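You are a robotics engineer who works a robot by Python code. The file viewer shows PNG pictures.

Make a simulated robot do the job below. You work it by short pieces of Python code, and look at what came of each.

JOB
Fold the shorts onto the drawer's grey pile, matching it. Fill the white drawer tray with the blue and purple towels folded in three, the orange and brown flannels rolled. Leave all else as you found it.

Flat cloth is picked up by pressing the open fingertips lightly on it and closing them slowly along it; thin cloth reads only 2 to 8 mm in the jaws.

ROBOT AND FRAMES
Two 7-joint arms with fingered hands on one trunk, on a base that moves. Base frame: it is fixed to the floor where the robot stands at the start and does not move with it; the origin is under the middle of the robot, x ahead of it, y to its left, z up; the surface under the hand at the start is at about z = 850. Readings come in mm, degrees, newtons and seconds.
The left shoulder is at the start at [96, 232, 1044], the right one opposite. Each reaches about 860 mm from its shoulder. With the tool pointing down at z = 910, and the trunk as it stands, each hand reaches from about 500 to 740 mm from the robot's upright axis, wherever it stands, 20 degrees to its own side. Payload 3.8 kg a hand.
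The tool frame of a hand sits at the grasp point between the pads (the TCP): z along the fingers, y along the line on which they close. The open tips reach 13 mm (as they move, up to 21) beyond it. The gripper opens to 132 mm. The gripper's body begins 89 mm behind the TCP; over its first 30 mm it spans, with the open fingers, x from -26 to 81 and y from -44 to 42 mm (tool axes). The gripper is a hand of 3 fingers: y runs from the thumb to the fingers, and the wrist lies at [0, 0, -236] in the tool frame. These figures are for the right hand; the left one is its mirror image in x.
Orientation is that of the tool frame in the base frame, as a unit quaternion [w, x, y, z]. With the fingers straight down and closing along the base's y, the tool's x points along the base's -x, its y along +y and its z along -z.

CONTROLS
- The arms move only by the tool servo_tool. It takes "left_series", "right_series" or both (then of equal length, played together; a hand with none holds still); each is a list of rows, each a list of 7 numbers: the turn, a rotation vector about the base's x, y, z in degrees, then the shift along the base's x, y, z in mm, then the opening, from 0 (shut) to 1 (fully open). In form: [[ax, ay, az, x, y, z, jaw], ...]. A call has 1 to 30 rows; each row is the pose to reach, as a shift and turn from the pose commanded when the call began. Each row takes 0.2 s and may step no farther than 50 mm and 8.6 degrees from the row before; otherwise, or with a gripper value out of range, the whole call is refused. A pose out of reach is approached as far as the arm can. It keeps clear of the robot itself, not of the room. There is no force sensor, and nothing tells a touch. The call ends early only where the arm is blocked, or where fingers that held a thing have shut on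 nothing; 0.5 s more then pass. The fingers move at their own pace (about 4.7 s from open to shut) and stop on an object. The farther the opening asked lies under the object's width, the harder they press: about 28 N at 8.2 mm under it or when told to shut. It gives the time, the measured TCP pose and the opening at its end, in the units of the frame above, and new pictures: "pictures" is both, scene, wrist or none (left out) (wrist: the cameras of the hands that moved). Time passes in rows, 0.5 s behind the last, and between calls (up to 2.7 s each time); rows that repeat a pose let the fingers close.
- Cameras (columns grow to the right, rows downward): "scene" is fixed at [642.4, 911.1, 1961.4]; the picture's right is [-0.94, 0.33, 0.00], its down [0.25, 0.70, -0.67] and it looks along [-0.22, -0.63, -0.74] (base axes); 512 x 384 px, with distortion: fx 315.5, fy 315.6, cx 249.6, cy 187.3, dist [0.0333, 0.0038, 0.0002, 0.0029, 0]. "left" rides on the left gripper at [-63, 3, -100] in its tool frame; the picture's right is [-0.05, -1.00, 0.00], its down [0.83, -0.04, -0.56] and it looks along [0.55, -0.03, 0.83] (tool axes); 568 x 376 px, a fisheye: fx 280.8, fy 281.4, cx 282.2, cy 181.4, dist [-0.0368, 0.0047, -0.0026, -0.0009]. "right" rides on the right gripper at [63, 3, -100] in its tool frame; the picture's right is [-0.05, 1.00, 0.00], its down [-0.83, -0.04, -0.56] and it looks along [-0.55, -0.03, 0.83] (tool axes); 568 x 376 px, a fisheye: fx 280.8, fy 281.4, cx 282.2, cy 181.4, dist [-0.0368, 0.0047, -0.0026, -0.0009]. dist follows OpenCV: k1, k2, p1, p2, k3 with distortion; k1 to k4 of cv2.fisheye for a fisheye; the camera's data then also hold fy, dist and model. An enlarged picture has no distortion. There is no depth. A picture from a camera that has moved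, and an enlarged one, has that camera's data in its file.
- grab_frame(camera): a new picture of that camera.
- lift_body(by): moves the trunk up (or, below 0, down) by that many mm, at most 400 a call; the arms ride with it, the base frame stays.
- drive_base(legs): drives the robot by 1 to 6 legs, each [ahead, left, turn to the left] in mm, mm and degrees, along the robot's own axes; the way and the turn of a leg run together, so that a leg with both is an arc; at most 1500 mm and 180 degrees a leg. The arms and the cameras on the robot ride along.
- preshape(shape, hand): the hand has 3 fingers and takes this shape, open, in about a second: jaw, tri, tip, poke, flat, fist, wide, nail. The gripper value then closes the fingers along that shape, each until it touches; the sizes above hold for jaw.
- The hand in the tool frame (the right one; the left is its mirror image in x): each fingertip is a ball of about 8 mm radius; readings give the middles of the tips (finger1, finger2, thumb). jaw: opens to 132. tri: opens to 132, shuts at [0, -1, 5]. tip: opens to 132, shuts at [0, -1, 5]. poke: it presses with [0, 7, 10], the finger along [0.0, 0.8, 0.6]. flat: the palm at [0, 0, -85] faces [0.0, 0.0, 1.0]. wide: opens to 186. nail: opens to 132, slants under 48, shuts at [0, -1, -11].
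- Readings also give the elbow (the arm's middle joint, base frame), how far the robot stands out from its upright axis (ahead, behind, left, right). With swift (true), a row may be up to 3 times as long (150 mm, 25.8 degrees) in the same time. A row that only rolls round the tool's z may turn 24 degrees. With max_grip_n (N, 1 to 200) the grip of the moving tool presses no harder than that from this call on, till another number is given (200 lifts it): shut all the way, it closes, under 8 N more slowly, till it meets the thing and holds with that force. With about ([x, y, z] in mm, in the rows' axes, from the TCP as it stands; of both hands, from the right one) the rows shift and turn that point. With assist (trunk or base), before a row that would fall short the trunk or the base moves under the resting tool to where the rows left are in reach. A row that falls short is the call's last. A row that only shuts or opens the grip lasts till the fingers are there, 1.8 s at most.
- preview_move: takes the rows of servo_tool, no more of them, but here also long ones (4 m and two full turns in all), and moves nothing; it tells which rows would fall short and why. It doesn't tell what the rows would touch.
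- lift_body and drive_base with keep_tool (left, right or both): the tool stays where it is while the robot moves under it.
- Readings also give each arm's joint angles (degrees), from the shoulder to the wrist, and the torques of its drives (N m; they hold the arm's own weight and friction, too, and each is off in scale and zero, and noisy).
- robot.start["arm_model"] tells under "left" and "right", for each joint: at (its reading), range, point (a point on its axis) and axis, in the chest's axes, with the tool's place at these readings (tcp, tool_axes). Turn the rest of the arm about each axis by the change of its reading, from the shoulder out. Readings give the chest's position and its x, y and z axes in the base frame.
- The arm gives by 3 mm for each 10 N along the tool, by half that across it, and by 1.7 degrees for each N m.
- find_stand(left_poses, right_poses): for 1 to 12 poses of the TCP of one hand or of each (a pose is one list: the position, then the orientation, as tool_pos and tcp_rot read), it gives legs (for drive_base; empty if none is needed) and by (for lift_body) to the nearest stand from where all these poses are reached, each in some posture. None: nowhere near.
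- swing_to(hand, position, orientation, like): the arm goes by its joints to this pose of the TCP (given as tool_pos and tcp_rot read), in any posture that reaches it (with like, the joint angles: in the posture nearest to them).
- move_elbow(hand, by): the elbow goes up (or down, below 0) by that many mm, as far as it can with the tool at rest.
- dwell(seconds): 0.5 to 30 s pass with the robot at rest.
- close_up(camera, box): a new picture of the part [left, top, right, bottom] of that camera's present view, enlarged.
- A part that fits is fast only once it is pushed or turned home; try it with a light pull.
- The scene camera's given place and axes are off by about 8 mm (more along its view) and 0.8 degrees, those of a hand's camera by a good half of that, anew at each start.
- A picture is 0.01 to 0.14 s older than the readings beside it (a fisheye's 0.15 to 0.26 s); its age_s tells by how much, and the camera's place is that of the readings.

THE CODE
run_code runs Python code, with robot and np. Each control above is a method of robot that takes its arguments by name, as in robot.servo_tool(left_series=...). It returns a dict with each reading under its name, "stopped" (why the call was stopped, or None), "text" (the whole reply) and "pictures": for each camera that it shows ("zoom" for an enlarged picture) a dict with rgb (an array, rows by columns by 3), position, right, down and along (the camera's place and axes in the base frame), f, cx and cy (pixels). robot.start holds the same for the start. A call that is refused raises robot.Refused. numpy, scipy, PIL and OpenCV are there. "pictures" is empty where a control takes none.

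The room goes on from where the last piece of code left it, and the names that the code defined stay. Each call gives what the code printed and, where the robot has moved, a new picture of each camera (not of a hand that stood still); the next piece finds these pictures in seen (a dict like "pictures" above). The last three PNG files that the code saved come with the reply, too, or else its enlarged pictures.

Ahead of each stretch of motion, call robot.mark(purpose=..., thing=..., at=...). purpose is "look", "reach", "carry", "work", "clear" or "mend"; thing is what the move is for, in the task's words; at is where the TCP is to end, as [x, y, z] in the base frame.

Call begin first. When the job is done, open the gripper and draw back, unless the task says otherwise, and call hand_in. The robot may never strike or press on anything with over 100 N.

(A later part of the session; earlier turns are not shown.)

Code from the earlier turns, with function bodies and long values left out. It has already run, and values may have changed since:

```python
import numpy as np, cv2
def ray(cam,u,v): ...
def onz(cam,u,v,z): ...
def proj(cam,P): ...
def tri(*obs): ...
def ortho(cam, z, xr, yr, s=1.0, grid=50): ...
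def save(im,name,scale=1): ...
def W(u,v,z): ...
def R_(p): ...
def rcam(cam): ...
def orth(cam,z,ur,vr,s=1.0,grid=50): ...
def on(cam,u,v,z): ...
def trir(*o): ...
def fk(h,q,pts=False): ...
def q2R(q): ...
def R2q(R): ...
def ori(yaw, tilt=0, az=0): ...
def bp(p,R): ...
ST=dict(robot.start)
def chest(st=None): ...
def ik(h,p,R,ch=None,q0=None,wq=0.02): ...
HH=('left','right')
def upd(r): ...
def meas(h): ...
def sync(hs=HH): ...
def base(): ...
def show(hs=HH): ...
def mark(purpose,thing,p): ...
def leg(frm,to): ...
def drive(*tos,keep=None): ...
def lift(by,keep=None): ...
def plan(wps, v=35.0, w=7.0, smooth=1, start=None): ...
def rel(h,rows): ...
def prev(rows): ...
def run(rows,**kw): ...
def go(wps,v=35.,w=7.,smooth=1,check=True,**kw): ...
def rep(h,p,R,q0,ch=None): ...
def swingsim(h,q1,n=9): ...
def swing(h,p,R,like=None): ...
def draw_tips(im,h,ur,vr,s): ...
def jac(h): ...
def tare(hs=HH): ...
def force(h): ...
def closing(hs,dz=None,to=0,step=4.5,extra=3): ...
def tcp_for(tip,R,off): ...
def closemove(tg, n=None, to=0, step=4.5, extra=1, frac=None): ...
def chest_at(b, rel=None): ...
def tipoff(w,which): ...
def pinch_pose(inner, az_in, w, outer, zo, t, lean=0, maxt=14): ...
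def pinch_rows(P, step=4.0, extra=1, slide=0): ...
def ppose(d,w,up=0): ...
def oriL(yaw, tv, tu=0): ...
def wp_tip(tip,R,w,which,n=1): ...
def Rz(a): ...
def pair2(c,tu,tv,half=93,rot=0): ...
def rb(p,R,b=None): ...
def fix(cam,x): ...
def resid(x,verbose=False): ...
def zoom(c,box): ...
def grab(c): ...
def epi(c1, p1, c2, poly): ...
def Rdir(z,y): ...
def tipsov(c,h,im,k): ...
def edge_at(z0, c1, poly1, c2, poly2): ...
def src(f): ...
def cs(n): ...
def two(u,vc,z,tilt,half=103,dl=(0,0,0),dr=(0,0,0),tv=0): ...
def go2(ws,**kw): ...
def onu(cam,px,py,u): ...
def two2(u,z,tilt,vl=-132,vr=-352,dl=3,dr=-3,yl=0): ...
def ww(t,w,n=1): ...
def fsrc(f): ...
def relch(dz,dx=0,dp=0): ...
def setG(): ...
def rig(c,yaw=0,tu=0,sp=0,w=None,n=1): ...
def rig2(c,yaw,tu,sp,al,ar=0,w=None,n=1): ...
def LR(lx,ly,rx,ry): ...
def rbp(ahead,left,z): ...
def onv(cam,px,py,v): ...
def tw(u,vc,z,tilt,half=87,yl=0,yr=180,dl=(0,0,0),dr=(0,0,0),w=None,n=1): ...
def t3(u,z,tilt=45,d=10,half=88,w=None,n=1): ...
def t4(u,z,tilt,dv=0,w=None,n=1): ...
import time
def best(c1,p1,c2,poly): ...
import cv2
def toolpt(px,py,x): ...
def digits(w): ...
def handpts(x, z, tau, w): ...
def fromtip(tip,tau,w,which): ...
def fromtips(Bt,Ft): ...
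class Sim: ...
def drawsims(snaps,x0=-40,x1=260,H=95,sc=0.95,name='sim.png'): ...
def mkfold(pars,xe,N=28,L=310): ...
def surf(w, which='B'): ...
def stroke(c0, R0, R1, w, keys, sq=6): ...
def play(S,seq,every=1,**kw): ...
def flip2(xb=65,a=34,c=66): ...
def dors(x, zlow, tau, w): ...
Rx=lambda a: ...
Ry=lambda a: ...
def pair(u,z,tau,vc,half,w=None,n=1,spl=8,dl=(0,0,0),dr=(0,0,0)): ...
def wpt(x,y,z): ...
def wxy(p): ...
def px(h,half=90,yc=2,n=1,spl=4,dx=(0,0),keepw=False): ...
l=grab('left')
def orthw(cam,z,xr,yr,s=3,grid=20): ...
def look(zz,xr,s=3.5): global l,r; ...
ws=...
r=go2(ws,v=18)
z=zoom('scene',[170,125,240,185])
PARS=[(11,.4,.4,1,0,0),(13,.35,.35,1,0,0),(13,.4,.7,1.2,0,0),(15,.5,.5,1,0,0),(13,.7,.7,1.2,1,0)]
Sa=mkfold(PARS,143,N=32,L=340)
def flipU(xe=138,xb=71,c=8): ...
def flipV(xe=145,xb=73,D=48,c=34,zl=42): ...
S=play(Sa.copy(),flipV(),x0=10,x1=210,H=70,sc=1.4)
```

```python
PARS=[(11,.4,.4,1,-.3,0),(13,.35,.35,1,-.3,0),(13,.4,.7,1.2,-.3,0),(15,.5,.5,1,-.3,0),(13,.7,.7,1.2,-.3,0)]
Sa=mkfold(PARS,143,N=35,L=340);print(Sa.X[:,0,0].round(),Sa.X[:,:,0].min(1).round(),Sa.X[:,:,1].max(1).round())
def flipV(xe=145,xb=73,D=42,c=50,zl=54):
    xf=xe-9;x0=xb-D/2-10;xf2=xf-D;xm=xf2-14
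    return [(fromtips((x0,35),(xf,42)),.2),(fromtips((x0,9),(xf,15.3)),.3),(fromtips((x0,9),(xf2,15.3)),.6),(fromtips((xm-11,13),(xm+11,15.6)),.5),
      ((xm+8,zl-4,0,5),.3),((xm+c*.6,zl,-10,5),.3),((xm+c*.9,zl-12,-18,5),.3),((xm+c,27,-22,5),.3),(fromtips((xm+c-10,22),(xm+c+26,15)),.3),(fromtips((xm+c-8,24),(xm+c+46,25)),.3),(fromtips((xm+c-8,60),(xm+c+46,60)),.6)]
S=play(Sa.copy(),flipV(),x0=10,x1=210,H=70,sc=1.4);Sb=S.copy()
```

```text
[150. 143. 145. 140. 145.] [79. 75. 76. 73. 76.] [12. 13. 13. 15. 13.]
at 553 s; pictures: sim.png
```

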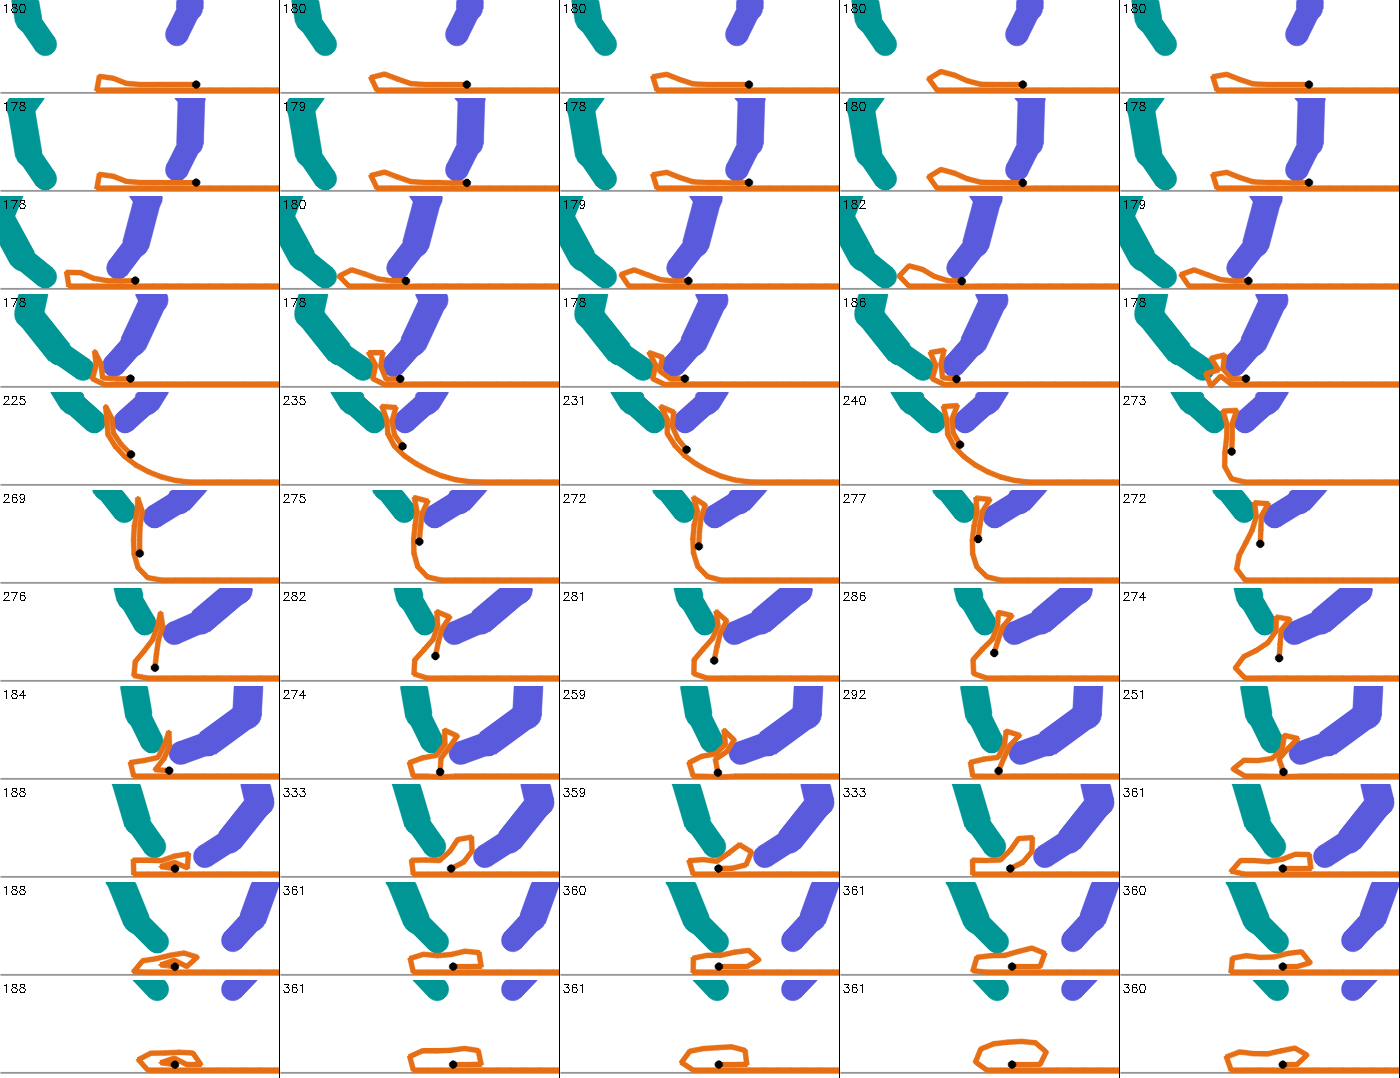

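```python
def flipV(xe=145,xb=73,D=42,c=38):
    xf=xe-9;x0=xb-D/2-10;xf2=xf-D;xm=xf2-14
    return [(fromtips((x0,35),(xf,42)),.2),(fromtips((x0,9),(xf,15.3)),.3),(fromtips((x0,9),(xf2,15.3)),.6),(fromtips((xm-11,13),(xm+11,15.6)),.5),
      ((xm+8,42,-5,5),.3),((xm+c*.55,41,-18,5),.3),((xm+c*.8,32,-26,5),.3),((xm+c,24,-30,5),.3),(fromtips((xm+c-10,21),(xm+c+26,14)),.3),(fromtips((xm+c-8,23),(xm+c+46,25)),.3),(fromtips((xm+c-8,60),(xm+c+46,60)),.5)]
S=play(Sa.copy(),flipV(),x0=10,x1=210,H=70,sc=1.4);Sb=S.copy()
def ext(S):
    o=[]
    for X in S.X:
        m=X[:,1]>5.5;o.append((round(X[:,0].min()-2),round(X[m,0].max()+2) if m.any() else 0,round(X[:,1].max()+2),round(X[-1,0])))
    return o
print(ext(Sb))
```

```text
[(103, 140, 19, 355), (93, 140, 21, 356), (93, 137, 21, 355), (95, 142, 26, 355), (83, 137, 20, 339)]
at 553 s; pictures: sim.png
```

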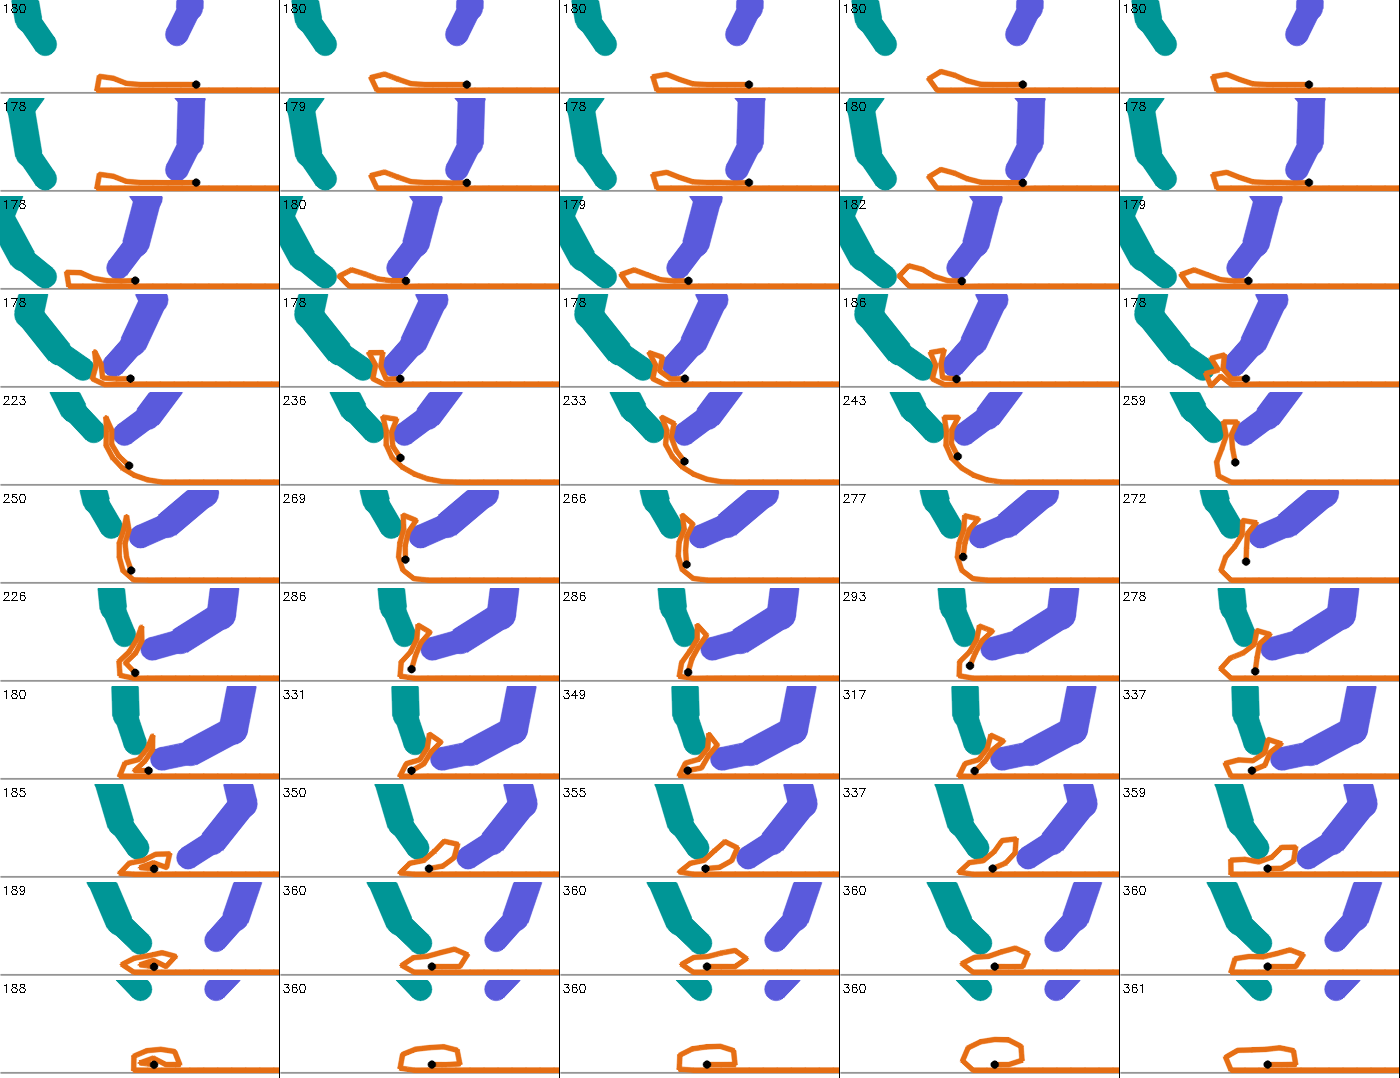

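```python
PARS=[(11,.6,.6,1,0,0),(13,.35,.35,1,0,0),(13,.4,.7,1.2,0,0),(15,.5,.5,1,0,0),(13,.5,.5,1.2,0,0)]
Sb.X[0]=Sb.X[2];Sb.X[4]=Sb.X[1];Sb.p=np.array(PARS,float);Sb.run(Sb.h,.4)
sq=[(dors(108,40,45,50),.3),(dors(108,14.5,50,50),.3),(dors(135,15,58,50),.4),(dors(160,16.5,66,50),.4),(dors(185,18,72,50),.4),(dors(210,20,74,50),.4),(dors(235,21,76,50),.4),(dors(255,22,76,50),.4),(dors(260,60,76,50),.3),(dors(260,60,76,50),.8)]
S=play(Sb.copy(),sq,x0=70,x1=270,H=60,sc=1.4,name='s1.png');print(ext(S))
def turn(xb=93,a=46,hh=21,wq=12,c=None):
    c=c or a+8;xm=xb+17
    return [(fromtips((xb-12,30),(xb+a-12,45)),.3),(fromtips((xb-12,9),(xb+a-12,hh+2)),.3),(fromtips((xb+6,10),(xb+a-14,hh+2)),.4),((xm+4,24,15,wq),.3),
       ((xm+c*.35,a*.85,0,wq),.3),((xm+c*.7,a*.85,-20,wq),.3),((xm+c,hh+9,-32,wq),.3),(fromtips((xm+c-12,hh+6),(xm+c+30,15)),.3),(fromtips((xm+c-10,60),(xm+c+46,60)),.3),(fromtips((xm+c-10,60),(xm+c+46,60)),.5)]
S=play(Sb.copy(),turn(),x0=70,x1=270,H=60,sc=1.4,name='s2.png');print(ext(S));Sc=S.copy()
```

```text
[(97, 147, 15, 355), (106, 157, 21, 356), (77, 122, 25, 355), (70, 123, 17, 355), (106, 157, 21, 356)]
[(95, 145, 15, 373), (106, 172, 13, 378), (102, 170, 14, 374), (103, 164, 17, 379), (123, 172, 21, 375)]
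at 553 s; pictures: s1.png, s2.png
```

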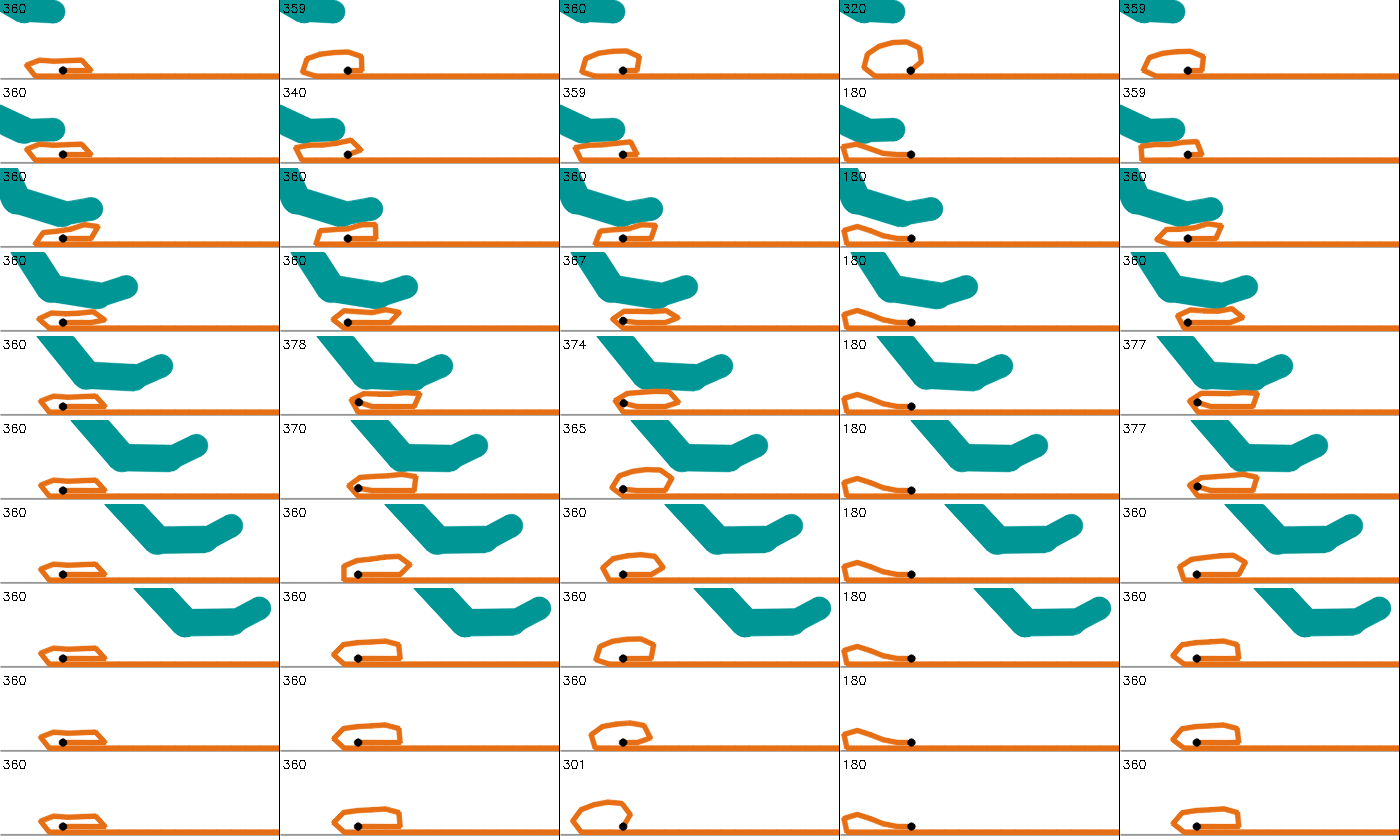

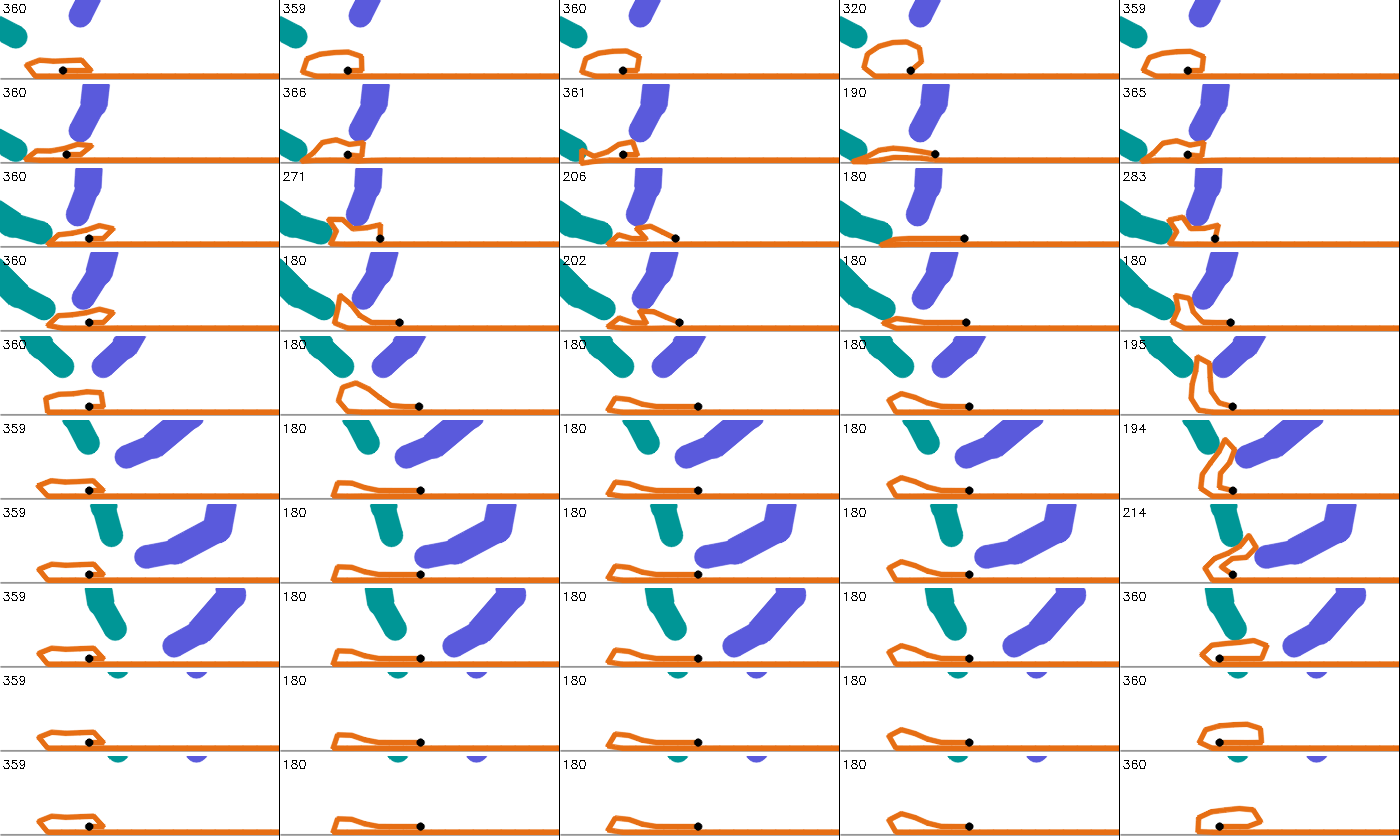

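```python
PARS=[(11,.5,.5,1,0,0),(13,.35,.35,1,0,0),(13,.4,.7,1.2,0,0),(15,.5,.5,1,0,0),(13,.6,.4,1.2,0,0)]
Sa=mkfold(PARS,140,N=35,L=340);print(ext(Sa))
def dbl(xb=72,a=38,c=40):
    xm=xb+a-12
    return [(fromtips((xb-14,30),(xb+a,38)),.2),(fromtips((xb-14,8.5),(xb+a,15.3)),.3),(fromtips((xm-11,13),(xm+11,15.3)),.6),
      ((xm+6,36,0,5),.3),((xm+c*.6,39,-12,5),.3),((xm+c,30,-22,5),.3),(fromtips((xm+c-10,25),(xm+c+28,16)),.3),(fromtips((xm+c-8,25),(xm+c+48,28)),.3)]
S=play(Sa.copy(),dbl(),x0=50,x1=250,H=60,sc=1.4,name='s1.png');print(ext(S));Sb=S.copy()
x=132
sq=[(dors(x+8,16,20,45),.3),(dors(x+22,16.5,45,45),.3),(dors(x+45,18,60,45),.4),(dors(x+70,19.5,68,45),.4),(dors(x+95,21,72,45),.4),(dors(x+120,22,74,45),.4),(dors(x+145,23,76,45),.4),(dors(x+150,60,76,45),.3),(dors(x+150,60,76,45),.8)]
S=play(Sb.copy(),sq,x0=90,x1=290,H=60,sc=1.4,name='s2.png');print(ext(S))
```

```text
[(73, 146, 14, 339), (70, 141, 15, 339), (71, 144, 15, 339), (70, 140, 17, 339), (70, 142, 15, 339)]
[(111, 153, 20, 352), (115, 158, 22, 354), (114, 155, 20, 353), (115, 158, 20, 352), (115, 157, 20, 352)]
[(120, 163, 19, 352), (143, 198, 21, 354), (111, 176, 18, 353), (123, 182, 23, 351), (145, 202, 20, 352)]
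at 553 s; pictures: s1.png, s2.png
```

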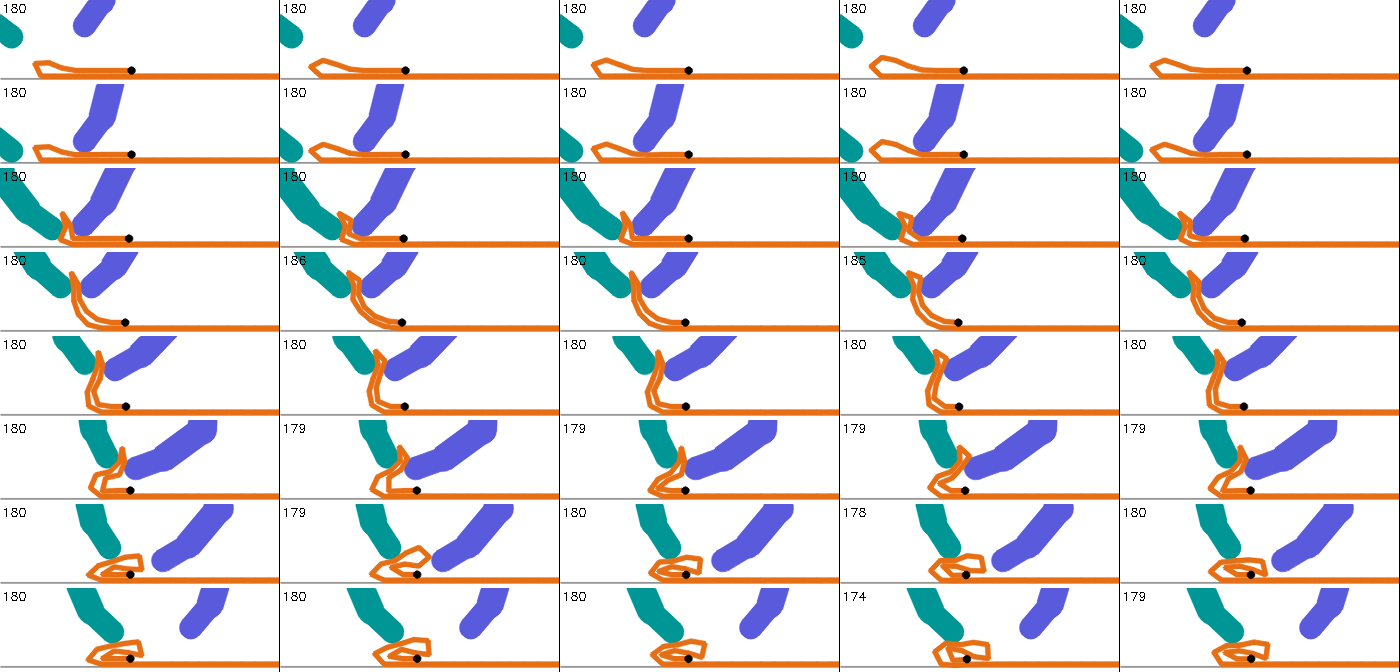

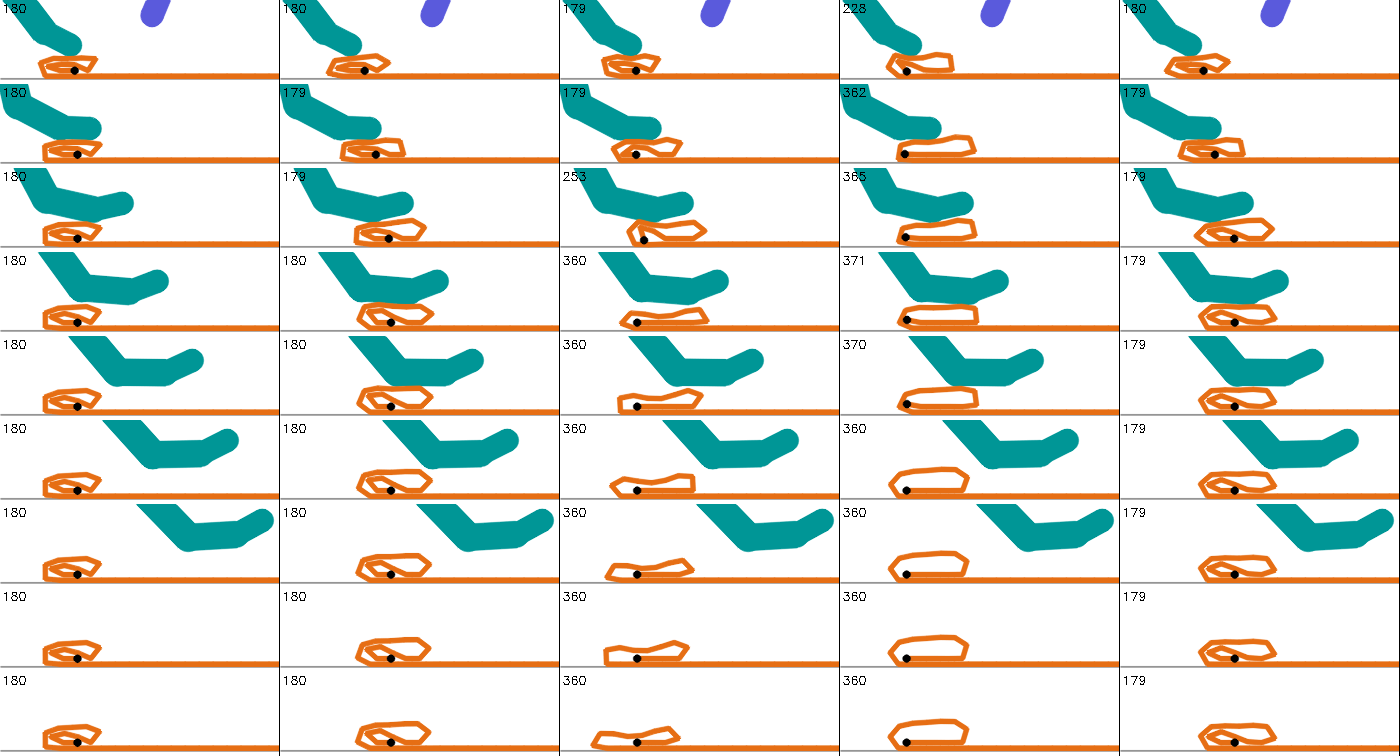

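```python
Sb2=Sb.copy();Sb2.run(fromtips((125,60),(180,60)),.3);Sb2.run(Sb2.h,.4);print(ext(Sb2))
def pflip(xb,a,nl,c,zl,bf=30,t0=30,t1=-35):
    th=4*nl;wq=th-2;F0=(xb+bf,th+7.3);d=17+wq
    B1=(F0[0]-d*np.cos(np.radians(t0)),max(8.5,F0[1]-d*np.sin(np.radians(t0))));h=fromtips(B1,F0);x0=h[0]
    return [(fromtips((xb-14,25),(F0[0],F0[1]+16)),.3),(fromtips((xb-14,8.5),F0),.3),(h,.5),
      ((x0+c*.25,zl-4,t0*.4,wq),.3),((x0+c*.65,zl,t1*.5,wq),.3),((x0+c,th+4+14,t1,wq),.3),(fromtips((x0+c-16,th+4+9),(x0+c+36,16)),.3),(fromtips((x0+c-14,60),(x0+c+55,60)),.3),(fromtips((x0+c-14,60),(x0+c+55,60)),.4)]
S=play(Sb2.copy(),pflip(114,43,4,55,50),x0=80,x1=280,H=70,sc=1.4,name='s2.png');print(ext(S));Sc=S.copy()
```

```text
[(110, 153, 19, 352), (118, 158, 24, 354), (115, 154, 23, 353), (118, 157, 24, 352), (118, 158, 22, 352)]
[(122, 163, 19, 363), (126, 170, 23, 356), (125, 165, 23, 358), (125, 183, 24, 354), (125, 169, 24, 355)]
at 553 s; pictures: s2.png
```

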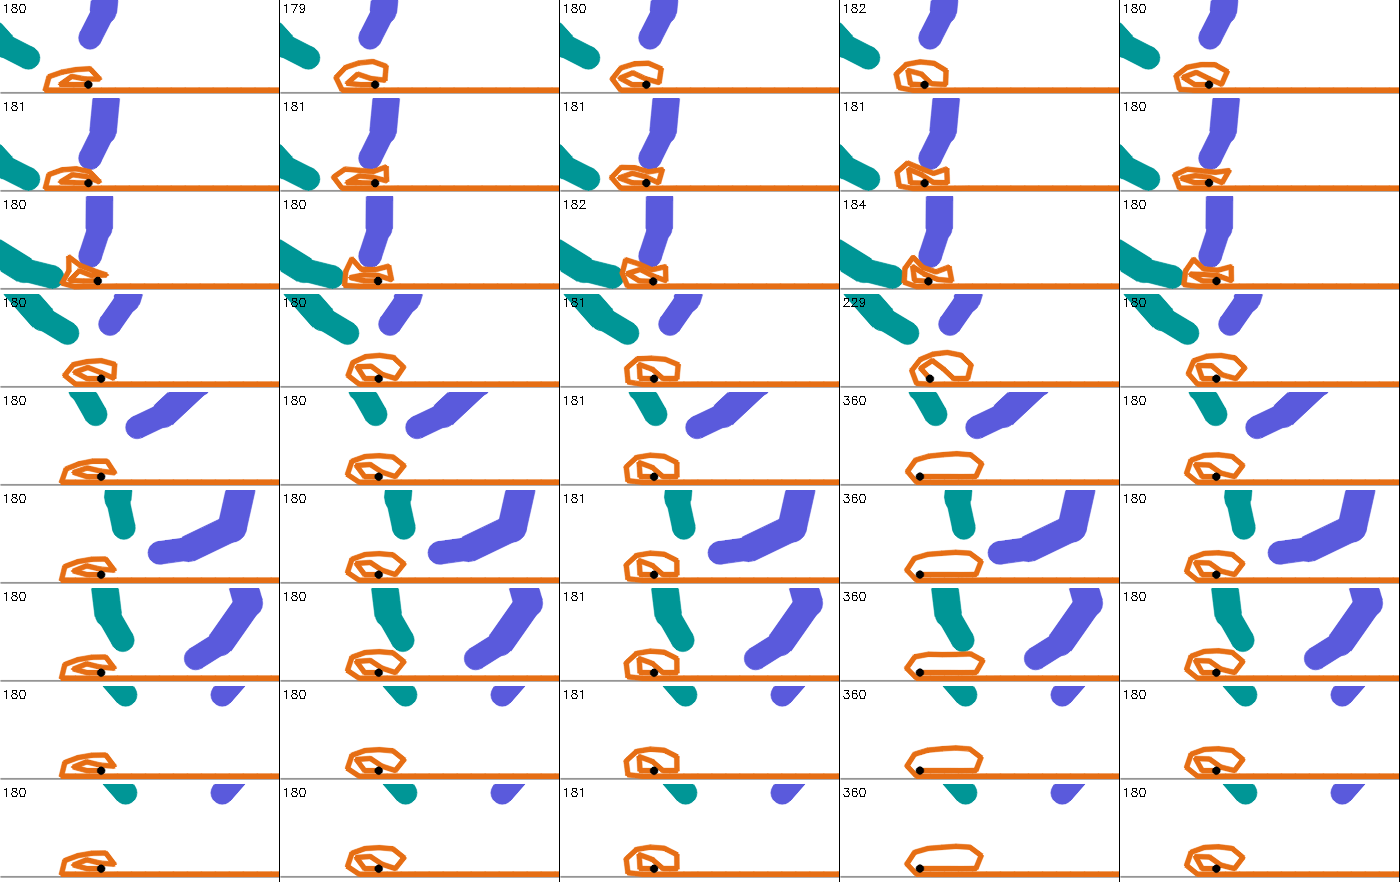

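```python
a=zoom('left',[200,110,340,250]); b=zoom('right',[225,100,365,240]); save(np.hstack([b['rgb'],a['rgb']]),'r.png',1.3)
z=zoom('scene',[196,128,222,148]); save(z['rgb'],'z.png',1.5)
z5=zoom('scene',[203,150,229,170]); save(z5['rgb'],'z5.png',1.5)
```

```text
at 553 s; pictures: r.png, z.png, z5.png
```

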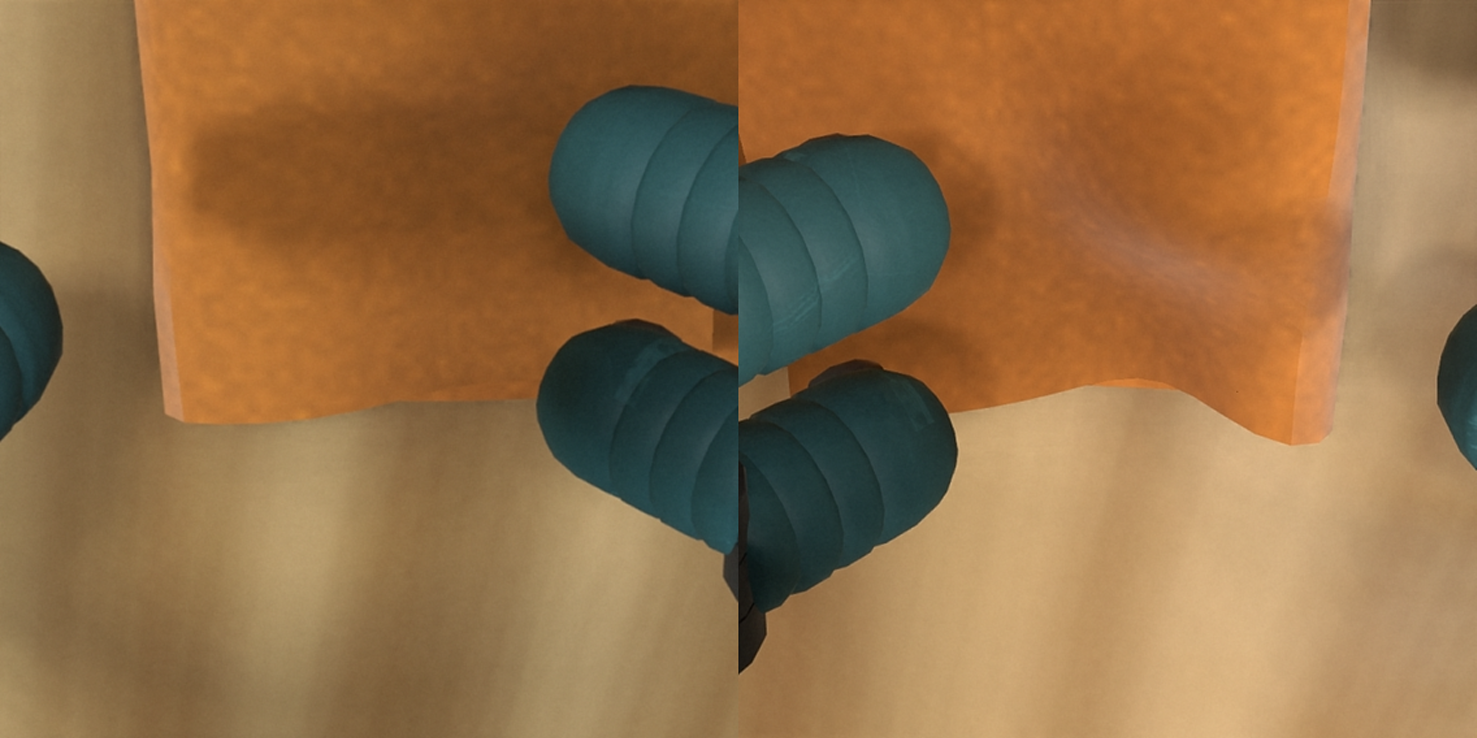

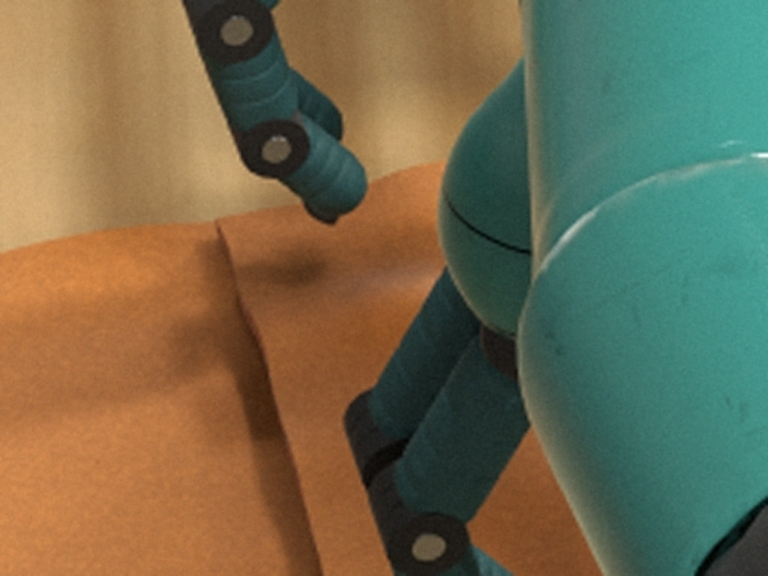

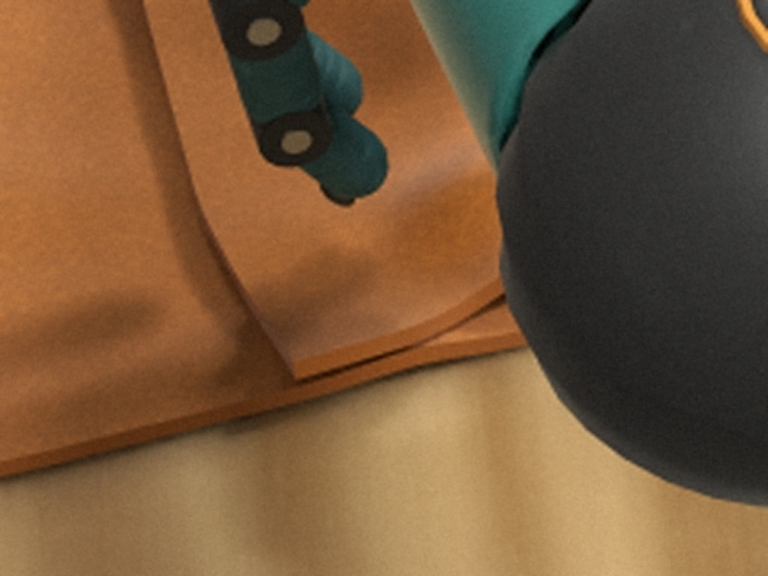

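```python
for x in (170,280,380):
    for tau in (-50,-70,-85,60):
        ws=[px((x,50,tau,20),spl=3)]
        rows=plan({'left':[w[0] for w in ws],'right':[w[1] for w in ws]},35,7)
        print(x,tau,end=' ');prev(rows)
        if tau==-70:
            for i,h in enumerate(HH): rep(h,ws[0][i][0],ws[0][i][1],np.array(ST[h+'_joint angles']))
```

```text
170 -50 8 rows: every row is in reach
170 -70 11 rows: right hand would fall short: row 10, 11 (row 10: joint 6 at its end (1 is at the shoulder); short by 1.0 mm and 3.0 degrees; no clear posture reaches the last pose from here; it does with the base 100.0 mm ahead and 0.0 to the left; it does with the tool turned by [3.0, -11.0, -10.0] degrees about the base axes; with assist the robot looks for a place from which the rows are in reach)
left [ 449. -188.  900.] [ 116.   50.  -90.   72.  -21.  113. -117.] 0.1 elbow [ 444.   50. 1048.] wrist [ 666. -140.  981.]
right [ 478. -365.  902.] [ 143.   27. -142.   63.   -0.  113. -156.] 31.4 elbow [ 445. -487. 1146.] wrist [ 672. -358. 1001.]
170 -85 13 rows: left hand would fall short: row 13 (row 13: joint 6 at its end (1 is at the shoulder); short by 1.0 mm and 7.0 degrees; the last pose is in reach with the trunk moved by -200.0 mm; with assist the robot looks for a place from which the rows are in reach)
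right hand would fall short: row 10, 11, 12, 13 (row 10: joint 6 at its end (1 is at the shoulder); short by 0.0 mm and 4.0 degrees; no clear posture reaches the last pose from here; it does with the base 100.0 mm ahead and 0.0 to the left and the trunk moved by -300.0; it does with the tool turned by [3.0, 0.0, -30.0] degrees about the base axes; with assist the robot looks for a place from which the rows are in reach)
170 60 8 rows: left hand would fall short: row 4, 5, 6, 7, 8 (row 4: joint 4 at its end (1 is at the shoulder); short by 2.0 mm and 6.0 degrees; the last pose is in reach with the trunk moved by 100.0 mm; with assist the robot looks for a place from which the rows are in reach)
right hand would fall short: row 5, 6, 7, 8 (row 5: joint 4, 6 at its end (1 is at the shoulder); short by 2.0 mm and 6.0 degrees; the last pose is in reach with the trunk moved by 100.0 mm; with assist the robot looks for a place from which the rows are in reach)
280 -50 8 rows: right hand would fall short: row 7, 8 (row 7: joint 6 at its end (1 is at the shoulder); short by 7.0 mm and 3.0 degrees; no clear posture reaches the last pose from here; it does with the base 100.0 mm ahead and 0.0 to the left; it does with the tool turned by [12.0, -21.0, -17.0] degrees about the base axes; with assist the robot looks for a place from which the rows are in reach)
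280 -70 11 rows: left hand would fall short: row 10, 11 (row 10: joint 6 at its end (1 is at the shoulder); short by 13.0 mm and 8.0 degrees; no clear posture reaches the last pose from here; it does with the base 100.0 mm ahead and 0.0 to the left; it does with the tool turned by [1.0, -30.0, 0.0] degrees about the base axes; with assist the robot looks for a place from which the rows are in reach)
right hand would fall short: row 8, 9, 10, 11 (row 8: joint 6 at its end (1 is at the shoulder); short by 8.0 mm and 5.0 degrees; no clear posture reaches the last pose from here; it does with the base 200.0 mm ahead and 0.0 to the left; with assist the robot looks for a place from which the rows are in reach)
left [ 557. -170.  900.] [ 134.   39. -134.   51.   -0.  113. -144.] 51.7 elbow [ 452.  -19. 1113.] wrist [ 721. -100. 1010.]
right [ 587. -348.  902.] [ 139.   25. -143.   44.   -0.  113. -157.] 93.1 elbow [ 450. -477. 1124.] wrist [ 716. -371. 1038.]
280 -85 13 rows: left hand would fall short: row 10, 11, 12, 13 (row 10: joint 6 at its end (1 is at the shoulder); short by 8.0 mm and 6.0 degrees; no clear posture reaches the last pose from here; it does with the base 100.0 mm ahead and 0.0 to the left and the trunk moved by -300.0; with assist the robot looks for a place from which the rows are in reach)
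right hand would fall short: row 8, 9, 10, 11, 12, 13 (row 8: joint 6 at its end (1 is at the shoulder); short by 4.0 mm and 3.0 degrees; no clear posture reaches the last pose from here; it does with the base 200.0 mm ahead and 0.0 to the left and the trunk moved by -300.0; with assist the robot looks for a place from which the rows are in reach)
280 60 8 rows: every row is in reach
380 -50 8 rows: left hand would fall short: row 7, 8 (row 7: joint 6 at its end (1 is at the shoulder); short by 23.0 mm and 6.0 degrees; no clear posture reaches the last pose from here; it does with the base 200.0 mm ahead and 0.0 to the left; with assist the robot looks for a place from which the rows are in reach)
right hand would fall short: row 6, 7, 8 (row 6: joint 6 at its end (1 is at the shoulder); short by 25.0 mm and 6.0 degrees; no clear posture reaches the last pose from here; it does with the base 200.0 mm ahead and 0.0 to the left; with assist the robot looks for a place from which the rows are in reach)
380 -70 11 rows: left hand would fall short: row 8, 9, 10, 11 (row 8: joint 6 at its end (1 is at the shoulder); short by 16.0 mm and 6.0 degrees; no clear posture reaches the last pose from here; it does with the base 200.0 mm ahead and 0.0 to the left; with assist the robot looks for a place from which the rows are in reach)
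right hand would fall short: row 6, 7, 8, 9, 10, 11 (row 6: joint 6 at its end (1 is at the shoulder); short by 4.0 mm and 1.0 degrees; no clear posture reaches the last pose from here; it does with the base 300.0 mm ahead and 0.0 to the left; with assist the robot looks for a place from which the rows are in reach)
left [ 656. -154.  900.] [ 131.   37. -135.   35.   -0.  113. -146.] 109.6 elbow [ 456.  -28. 1094.] wrist [ 748.  -67. 1040.]
right [ 685. -331.  902.] [ 135.   22. -144.   27.   -1.  113. -159.] 152.0 elbow [ 454. -467. 1096.] wrist [ 740. -383. 1067.]
380 -85 13 rows: left hand would fall short: row 8, 9, 10, 11, 12, 13 (row 8: joint 6 at its end (1 is at the shoulder); short by 6.0 mm and 3.0 degrees; no clear posture reaches the last pose from here; it does with the base 200.0 mm ahead and 0.0 to the left and the trunk moved by -300.0; with assist the robot looks for a place from which the rows are in reach)
right hand would fall short: row 7, 8, 9, 10, 11, 12, 13 (row 7: joint 6 at its end (1 is at the shoulder); short by 13.0 mm and 5.0 degrees; no clear posture reaches the last pose from here; it does with the base 300.0 mm ahead and 0.0 to the left and the trunk moved by -300.0; with assist the robot looks for a place from which the rows are in reach)
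380 60 8 rows: every row is in reach
at 553 s; pictures: scene
```

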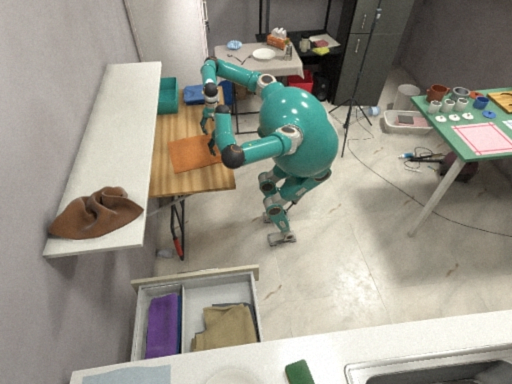

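```python
WG=np.arange(-6,134,1.0);JT=np.array([digits(max(w,0))+np.array([[0,0],[0,0],[min(w,0)/2,0],[min(w,0)/2,0]]) for w in WG])
def handB(H):
    t=np.radians(H[:,2]);ez=np.stack([np.sin(t),-np.cos(t)],1)[:,None];ey=np.stack([np.cos(t),np.sin(t)],1)[:,None]
    f=np.clip(H[:,3]+6,0,138.99);i=f.astype(int);J=JT[i]+(JT[i+1]-JT[i])*(f-i)[:,None,None];o=H[:,None,:2]
    a=o-J[...,:1]*ey+J[...,1:]*ez;b=o+J[...,:1]*ey+J[...,1:]*ez
    return np.concatenate([a[:,:3],b[:,:3]],1),np.concatenate([a[:,1:],b[:,1:]],1),ey[:,0]
def acc(F,b,i,f,N):
    k=b*N+i;n=F.shape[0]*N;F[...,0]+=np.bincount(k,f[:,0],n).reshape(-1,N);F[...,1]+=np.bincount(k,f[:,1],n).reshape(-1,N)
class BS(Sim):
    def pick(s,idx):
        o=s.copy()
        for k in ('p','X','V','ft','fs','fd','H'): setattr(o,k,getattr(s,k)[idx].copy())
        o.B=len(o.X);return o
    def go(s,H1,T,dt=4e-4,Fl=1.2e7):
        H0=s.H.copy();H1=np.broadcast_to(np.array(H1,float),H0.shape);ch=20;nc=max(1,int(T/dt/ch));B,N,ds=s.B,s.N,s.ds
        m=ds;g=9810;kb=(g*s.p[:,0]**3/ds)[:,None];ks=m*1e6;kc=m*5e5;mt,mc,mf=s.p[:,1],s.p[:,2],s.p[:,3];off=np.zeros((B,4));off[:,1]=s.p[:,4];off[:,0]=s.p[:,5]
        X,V=s.X,s.V;rad=np.array([10,9,8,10,9,8.]);cd=m*200;I,Jx=np.meshgrid(np.arange(N),np.arange(N-1),indexing='ij');far=(I<Jx-1)|(I>Jx+2)
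        Hc=H0.copy();sq=getattr(s,'sq',np.zeros(B));sq=sq if len(sq)==B else np.zeros(B);Mo=np.zeros((B,N))
        for c in range(nc):
            Hn=H0+(H1-H0)*(c+1)/nc;wt=np.where(H1[:,3]<H0[:,3],Hn[:,3],Hn[:,3]);dw=np.clip(wt-Hc[:,3],-1.2,2)
            dw=np.where(dw<=0,np.where(sq>Fl,np.where(sq>1.6*Fl,.15,0),np.where(sq>.3*Fl,np.maximum(dw,-.25),dw)),dw);Hn[:,3]=Hc[:,3]+dw
            A0,E0,ey=handB(Hc+off);A1,E1,_=handB(Hn+off);vA=(A1-A0)/(ch*dt);vE=(E1-E0)/(ch*dt);Hc=Hn
            M=(X[:,1:]+X[:,:-1])/2;dx=X[:,:,None,0]-M[:,None,:,0];dz=X[:,:,None,1]-M[:,None,:,1];pb,pi,pj=np.nonzero((dx*dx+dz*dz<(ds/2+4.5)**2)&far)
            fs=s.fs[pb,pi,pj]
            Pp=np.zeros((B,2*N-1,2));Pp[:,::2]=X;Pp[:,1::2]=M;e=(E0-A0)[:,None];qx=Pp[:,:,None,0]-A0[:,None,:,0];qz=Pp[:,:,None,1]-A0[:,None,:,1]
            tt=np.clip((qx*e[...,0]+qz*e[...,1])/(e*e).sum(3),0,1);db,di,dj=np.nonzero((qx-tt*e[...,0])**2+(qz-tt*e[...,1])**2<(rad+6.5)**2)
            fd=s.fd[db,di,dj];i0=di//2;i1=(di+1)//2;a0,e0,va,ve=A0[db,dj],E0[db,dj],vA[db,dj],vE[db,dj];e_=e0-a0;l2=(e_*e_).sum(1);w_=(e_[:,0]*(ve-va)[:,1]-e_[:,1]*(ve-va)[:,0])/l2
            kb3=np.r_[pb,pb,pb,db,db];ki3=np.r_[pi,pj,pj+1,i0,i1];Xf=X.reshape(-1,2);Vf=V.reshape(-1,2);kp,kj,k0,k1=pb*N+pi,pb*N+pj,db*N+i0,db*N+i1;mcp,mfd,rj=mc[pb],mf[db],rad[dj]+s.r
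            for it in range(ch):
                F=-m*12*V;F[:,:,1]-=m*g
                d=X[:,1:]-X[:,:-1];l=np.hypot(d[...,0],d[...,1]);tx=d[...,0]/l;tz=d[...,1]/l;dv=V[:,1:]-V[:,:-1]
                ft=ks*(l-ds)+m*120*(dv[...,0]*tx+dv[...,1]*tz);th=np.arctan2(tx[:,:-1]*tz[:,1:]-tz[:,:-1]*tx[:,1:],tx[:,:-1]*tx[:,1:]+tz[:,:-1]*tz[:,1:])
                om=(dv[...,1]*tx-dv[...,0]*tz)/l;Mo[:,1:-1]=kb*(th+0.004*(om[:,1:]-om[:,:-1]));fn=(Mo[:,:-1]-Mo[:,1:])/l
                f=np.stack([ft*tx-fn*tz,ft*tz+fn*tx],2);F[:,:-1]+=f;F[:,1:]-=f
                pen=s.r-X[:,:,1];Nn=np.maximum(0,2*kc*pen-cd*V[:,:,1])*(pen>0);lim=mt[:,None]*Nn
                s.ft=np.clip(s.ft-kc*V[:,:,0]*dt,-lim,lim);F[:,:,1]+=Nn;F[:,:,0]+=np.clip(s.ft-cd*V[:,:,0],-lim,lim)
                a=Xf[kj];e=Xf[kj+1]-a;q=Xf[kp]-a;u=np.clip((q[:,0]*e[:,0]+q[:,1]*e[:,1])/(e[:,0]**2+e[:,1]**2),0,1)[:,None];r_=q-u*e;D=np.hypot(r_[:,0],r_[:,1])+1e-9;nx,nz=r_[:,0]/D,r_[:,1]/D
                vr=Vf[kp]-Vf[kj]*(1-u)-Vf[kj+1]*u;pen=2*s.r-D;Nn=np.maximum(0,kc*pen-cd*.5*(vr[:,0]*nx+vr[:,1]*nz))*(pen>0)*.8;lim=mcp*Nn;vt=vr[:,1]*nx-vr[:,0]*nz
                fs=np.clip(fs-.5*kc*vt*dt,-lim,lim);T_=np.clip(fs-cd*.3*vt,-lim,lim);f1=np.stack([Nn*nx-T_*nz,Nn*nz+T_*nx],1)
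                k=it*dt;A=a0+va*k;e=e0+ve*k-A;q=(Xf[k0]+Xf[k1])/2-A;u2=np.clip((q[:,0]*e[:,0]+q[:,1]*e[:,1])/l2,0,1)[:,None];r_=q-u2*e;D=np.hypot(r_[:,0],r_[:,1])+1e-9;nx,nz=r_[:,0]/D,r_[:,1]/D
                vr=(Vf[k0]+Vf[k1])/2-va-u2*(ve-va);pen=rj-D;Nn=np.maximum(0,kc*np.minimum(pen,2.5)-cd*.5*(vr[:,0]*nx+vr[:,1]*nz))*(pen>0)*.6;lim=mfd*Nn;vt=vr[:,1]*nx-vr[:,0]*nz-w_*D
                fd=np.clip(fd-.5*kc*vt*dt,-lim,lim);T_=np.clip(fd-cd*.3*vt,-lim,lim);f2=np.stack([Nn*nx-T_*nz,Nn*nz+T_*nx],1)/2
                acc(F,kb3,ki3,np.concatenate([f1,-f1*(1-u),-f1*u,f2,f2]),N)
                V+=F*(dt/m);X+=V*dt
            s.fs[:]=0;s.fs[pb,pi,pj]=fs;s.fd[:]=0;s.fd[db,di,dj]=fd
            fy=2*(f2*ey[db]).sum(1);sq=np.minimum(np.bincount(db,fy*(dj<3),B),np.bincount(db,-fy*(dj>=3),B))
        s.H=Hc;s.sq=sq;return s
def toBS(S):
    o=BS(S.p,S.ds*(S.N-1),S.N);o.X=S.X.copy();o.H=np.tile(np.array(S.h,float),(S.B,1));return o
def drawB(snaps,x0,x1,H=70,sc=1.4,name='sim.png',cols=None):
    rows=[]
    for sn in snaps:
        row=[];A,E,_=handB(sn.H+np.c_[sn.p[:,5],sn.p[:,4],np.zeros((sn.B,2))]);tu=sn.turn()
        for b in (cols or range(sn.B)):
            im=np.full((int(H*sc),int((x1-x0)*sc),3),255,np.uint8);T=lambda p:(int((p[0]-x0)*sc*16),int((H-4-p[1])*sc*16))
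            cv2.line(im,T((x0,0)),T((x1,0)),(120,120,120),1,cv2.LINE_AA,4)
            for i in range(6): cv2.line(im,T(A[b,i]),T(E[b,i]),(0,150,150) if i<3 else (90,90,220),int([20,18,16][i%3]*sc),cv2.LINE_AA,4)
            for i in range(sn.N-1): cv2.line(im,T(sn.X[b,i]),T(sn.X[b,i+1]),(230,110,20),max(1,int(1.8*sc)),cv2.LINE_AA,4)
            cv2.circle(im,T(sn.X[b,0]),int(2.2*sc*16),(0,0,0),-1,cv2.LINE_AA,4);cv2.putText(im,'%d'%tu[b],(2,12),0,0.4,(0,0,0));im[:,-1]=0;row.append(im)
        rows.append(np.hstack(row))
    save(np.vstack(rows),name,1)
def playB(S,seq,**kw):
    sn=[]
    for h,T in seq: S.go(h,T);sn.append(S.copy())
    drawB(sn,**kw);return S
PARS=[(12,.5,.5,1,0,0),(13.5,.35,.35,1,0,0),(13.5,.45,.7,1.2,0,0),(15.5,.5,.5,1,0,0),(14,.7,.7,1.2,0,0)]
Sa=toBS(mkfold(PARS,140,N=33,L=340));print(ext(Sa))
def flat(xe=143,xb=71,D=30,c=56,zl=46):
    xf=xe-22;x0=xb-D/2-11;xf2=xf-D;xm=xf2-12
    return [(fromtips((x0,30),(xf,38)),.2),(fromtips((x0,8.5),(xf,15.2)),.2),(fromtips((x0,8.5),(xf2,15.2)),.4),(fromtips((xm-10,12),(xm+10,15.4))[:3]+[0],.5),
      ((xm+12,zl,-5,0),.3),((xm+c*.62,zl+3,-20,0),.3),((xm+c*.9,zl-10,-32,0),.25),((xm+c,24,-38,0),.25),(fromtips((xm+c-10,22),(xm+c+26,14)),.3),(fromtips((xm+c-8,60),(xm+c+46,60)),.3),(fromtips((xm+c-8,60),(xm+c+46,60)),.4)]
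t0=time.time();S=playB(Sa.copy(),flat(),x0=20,x1=220);print(time.time()-t0,ext(S));Sb=S.copy()
```

```text
[(71, 145, 12, 338), (71, 140, 14, 338), (71, 143, 14, 338), (71, 140, 16, 338), (71, 143, 15, 338)]
1.9615273475646973 [(96, 141, 18, 353), (102, 150, 22, 351), (100, 145, 22, 349), (96, 144, 26, 350), (93, 142, 24, 348)]
at 553 s; pictures: sim.png
```

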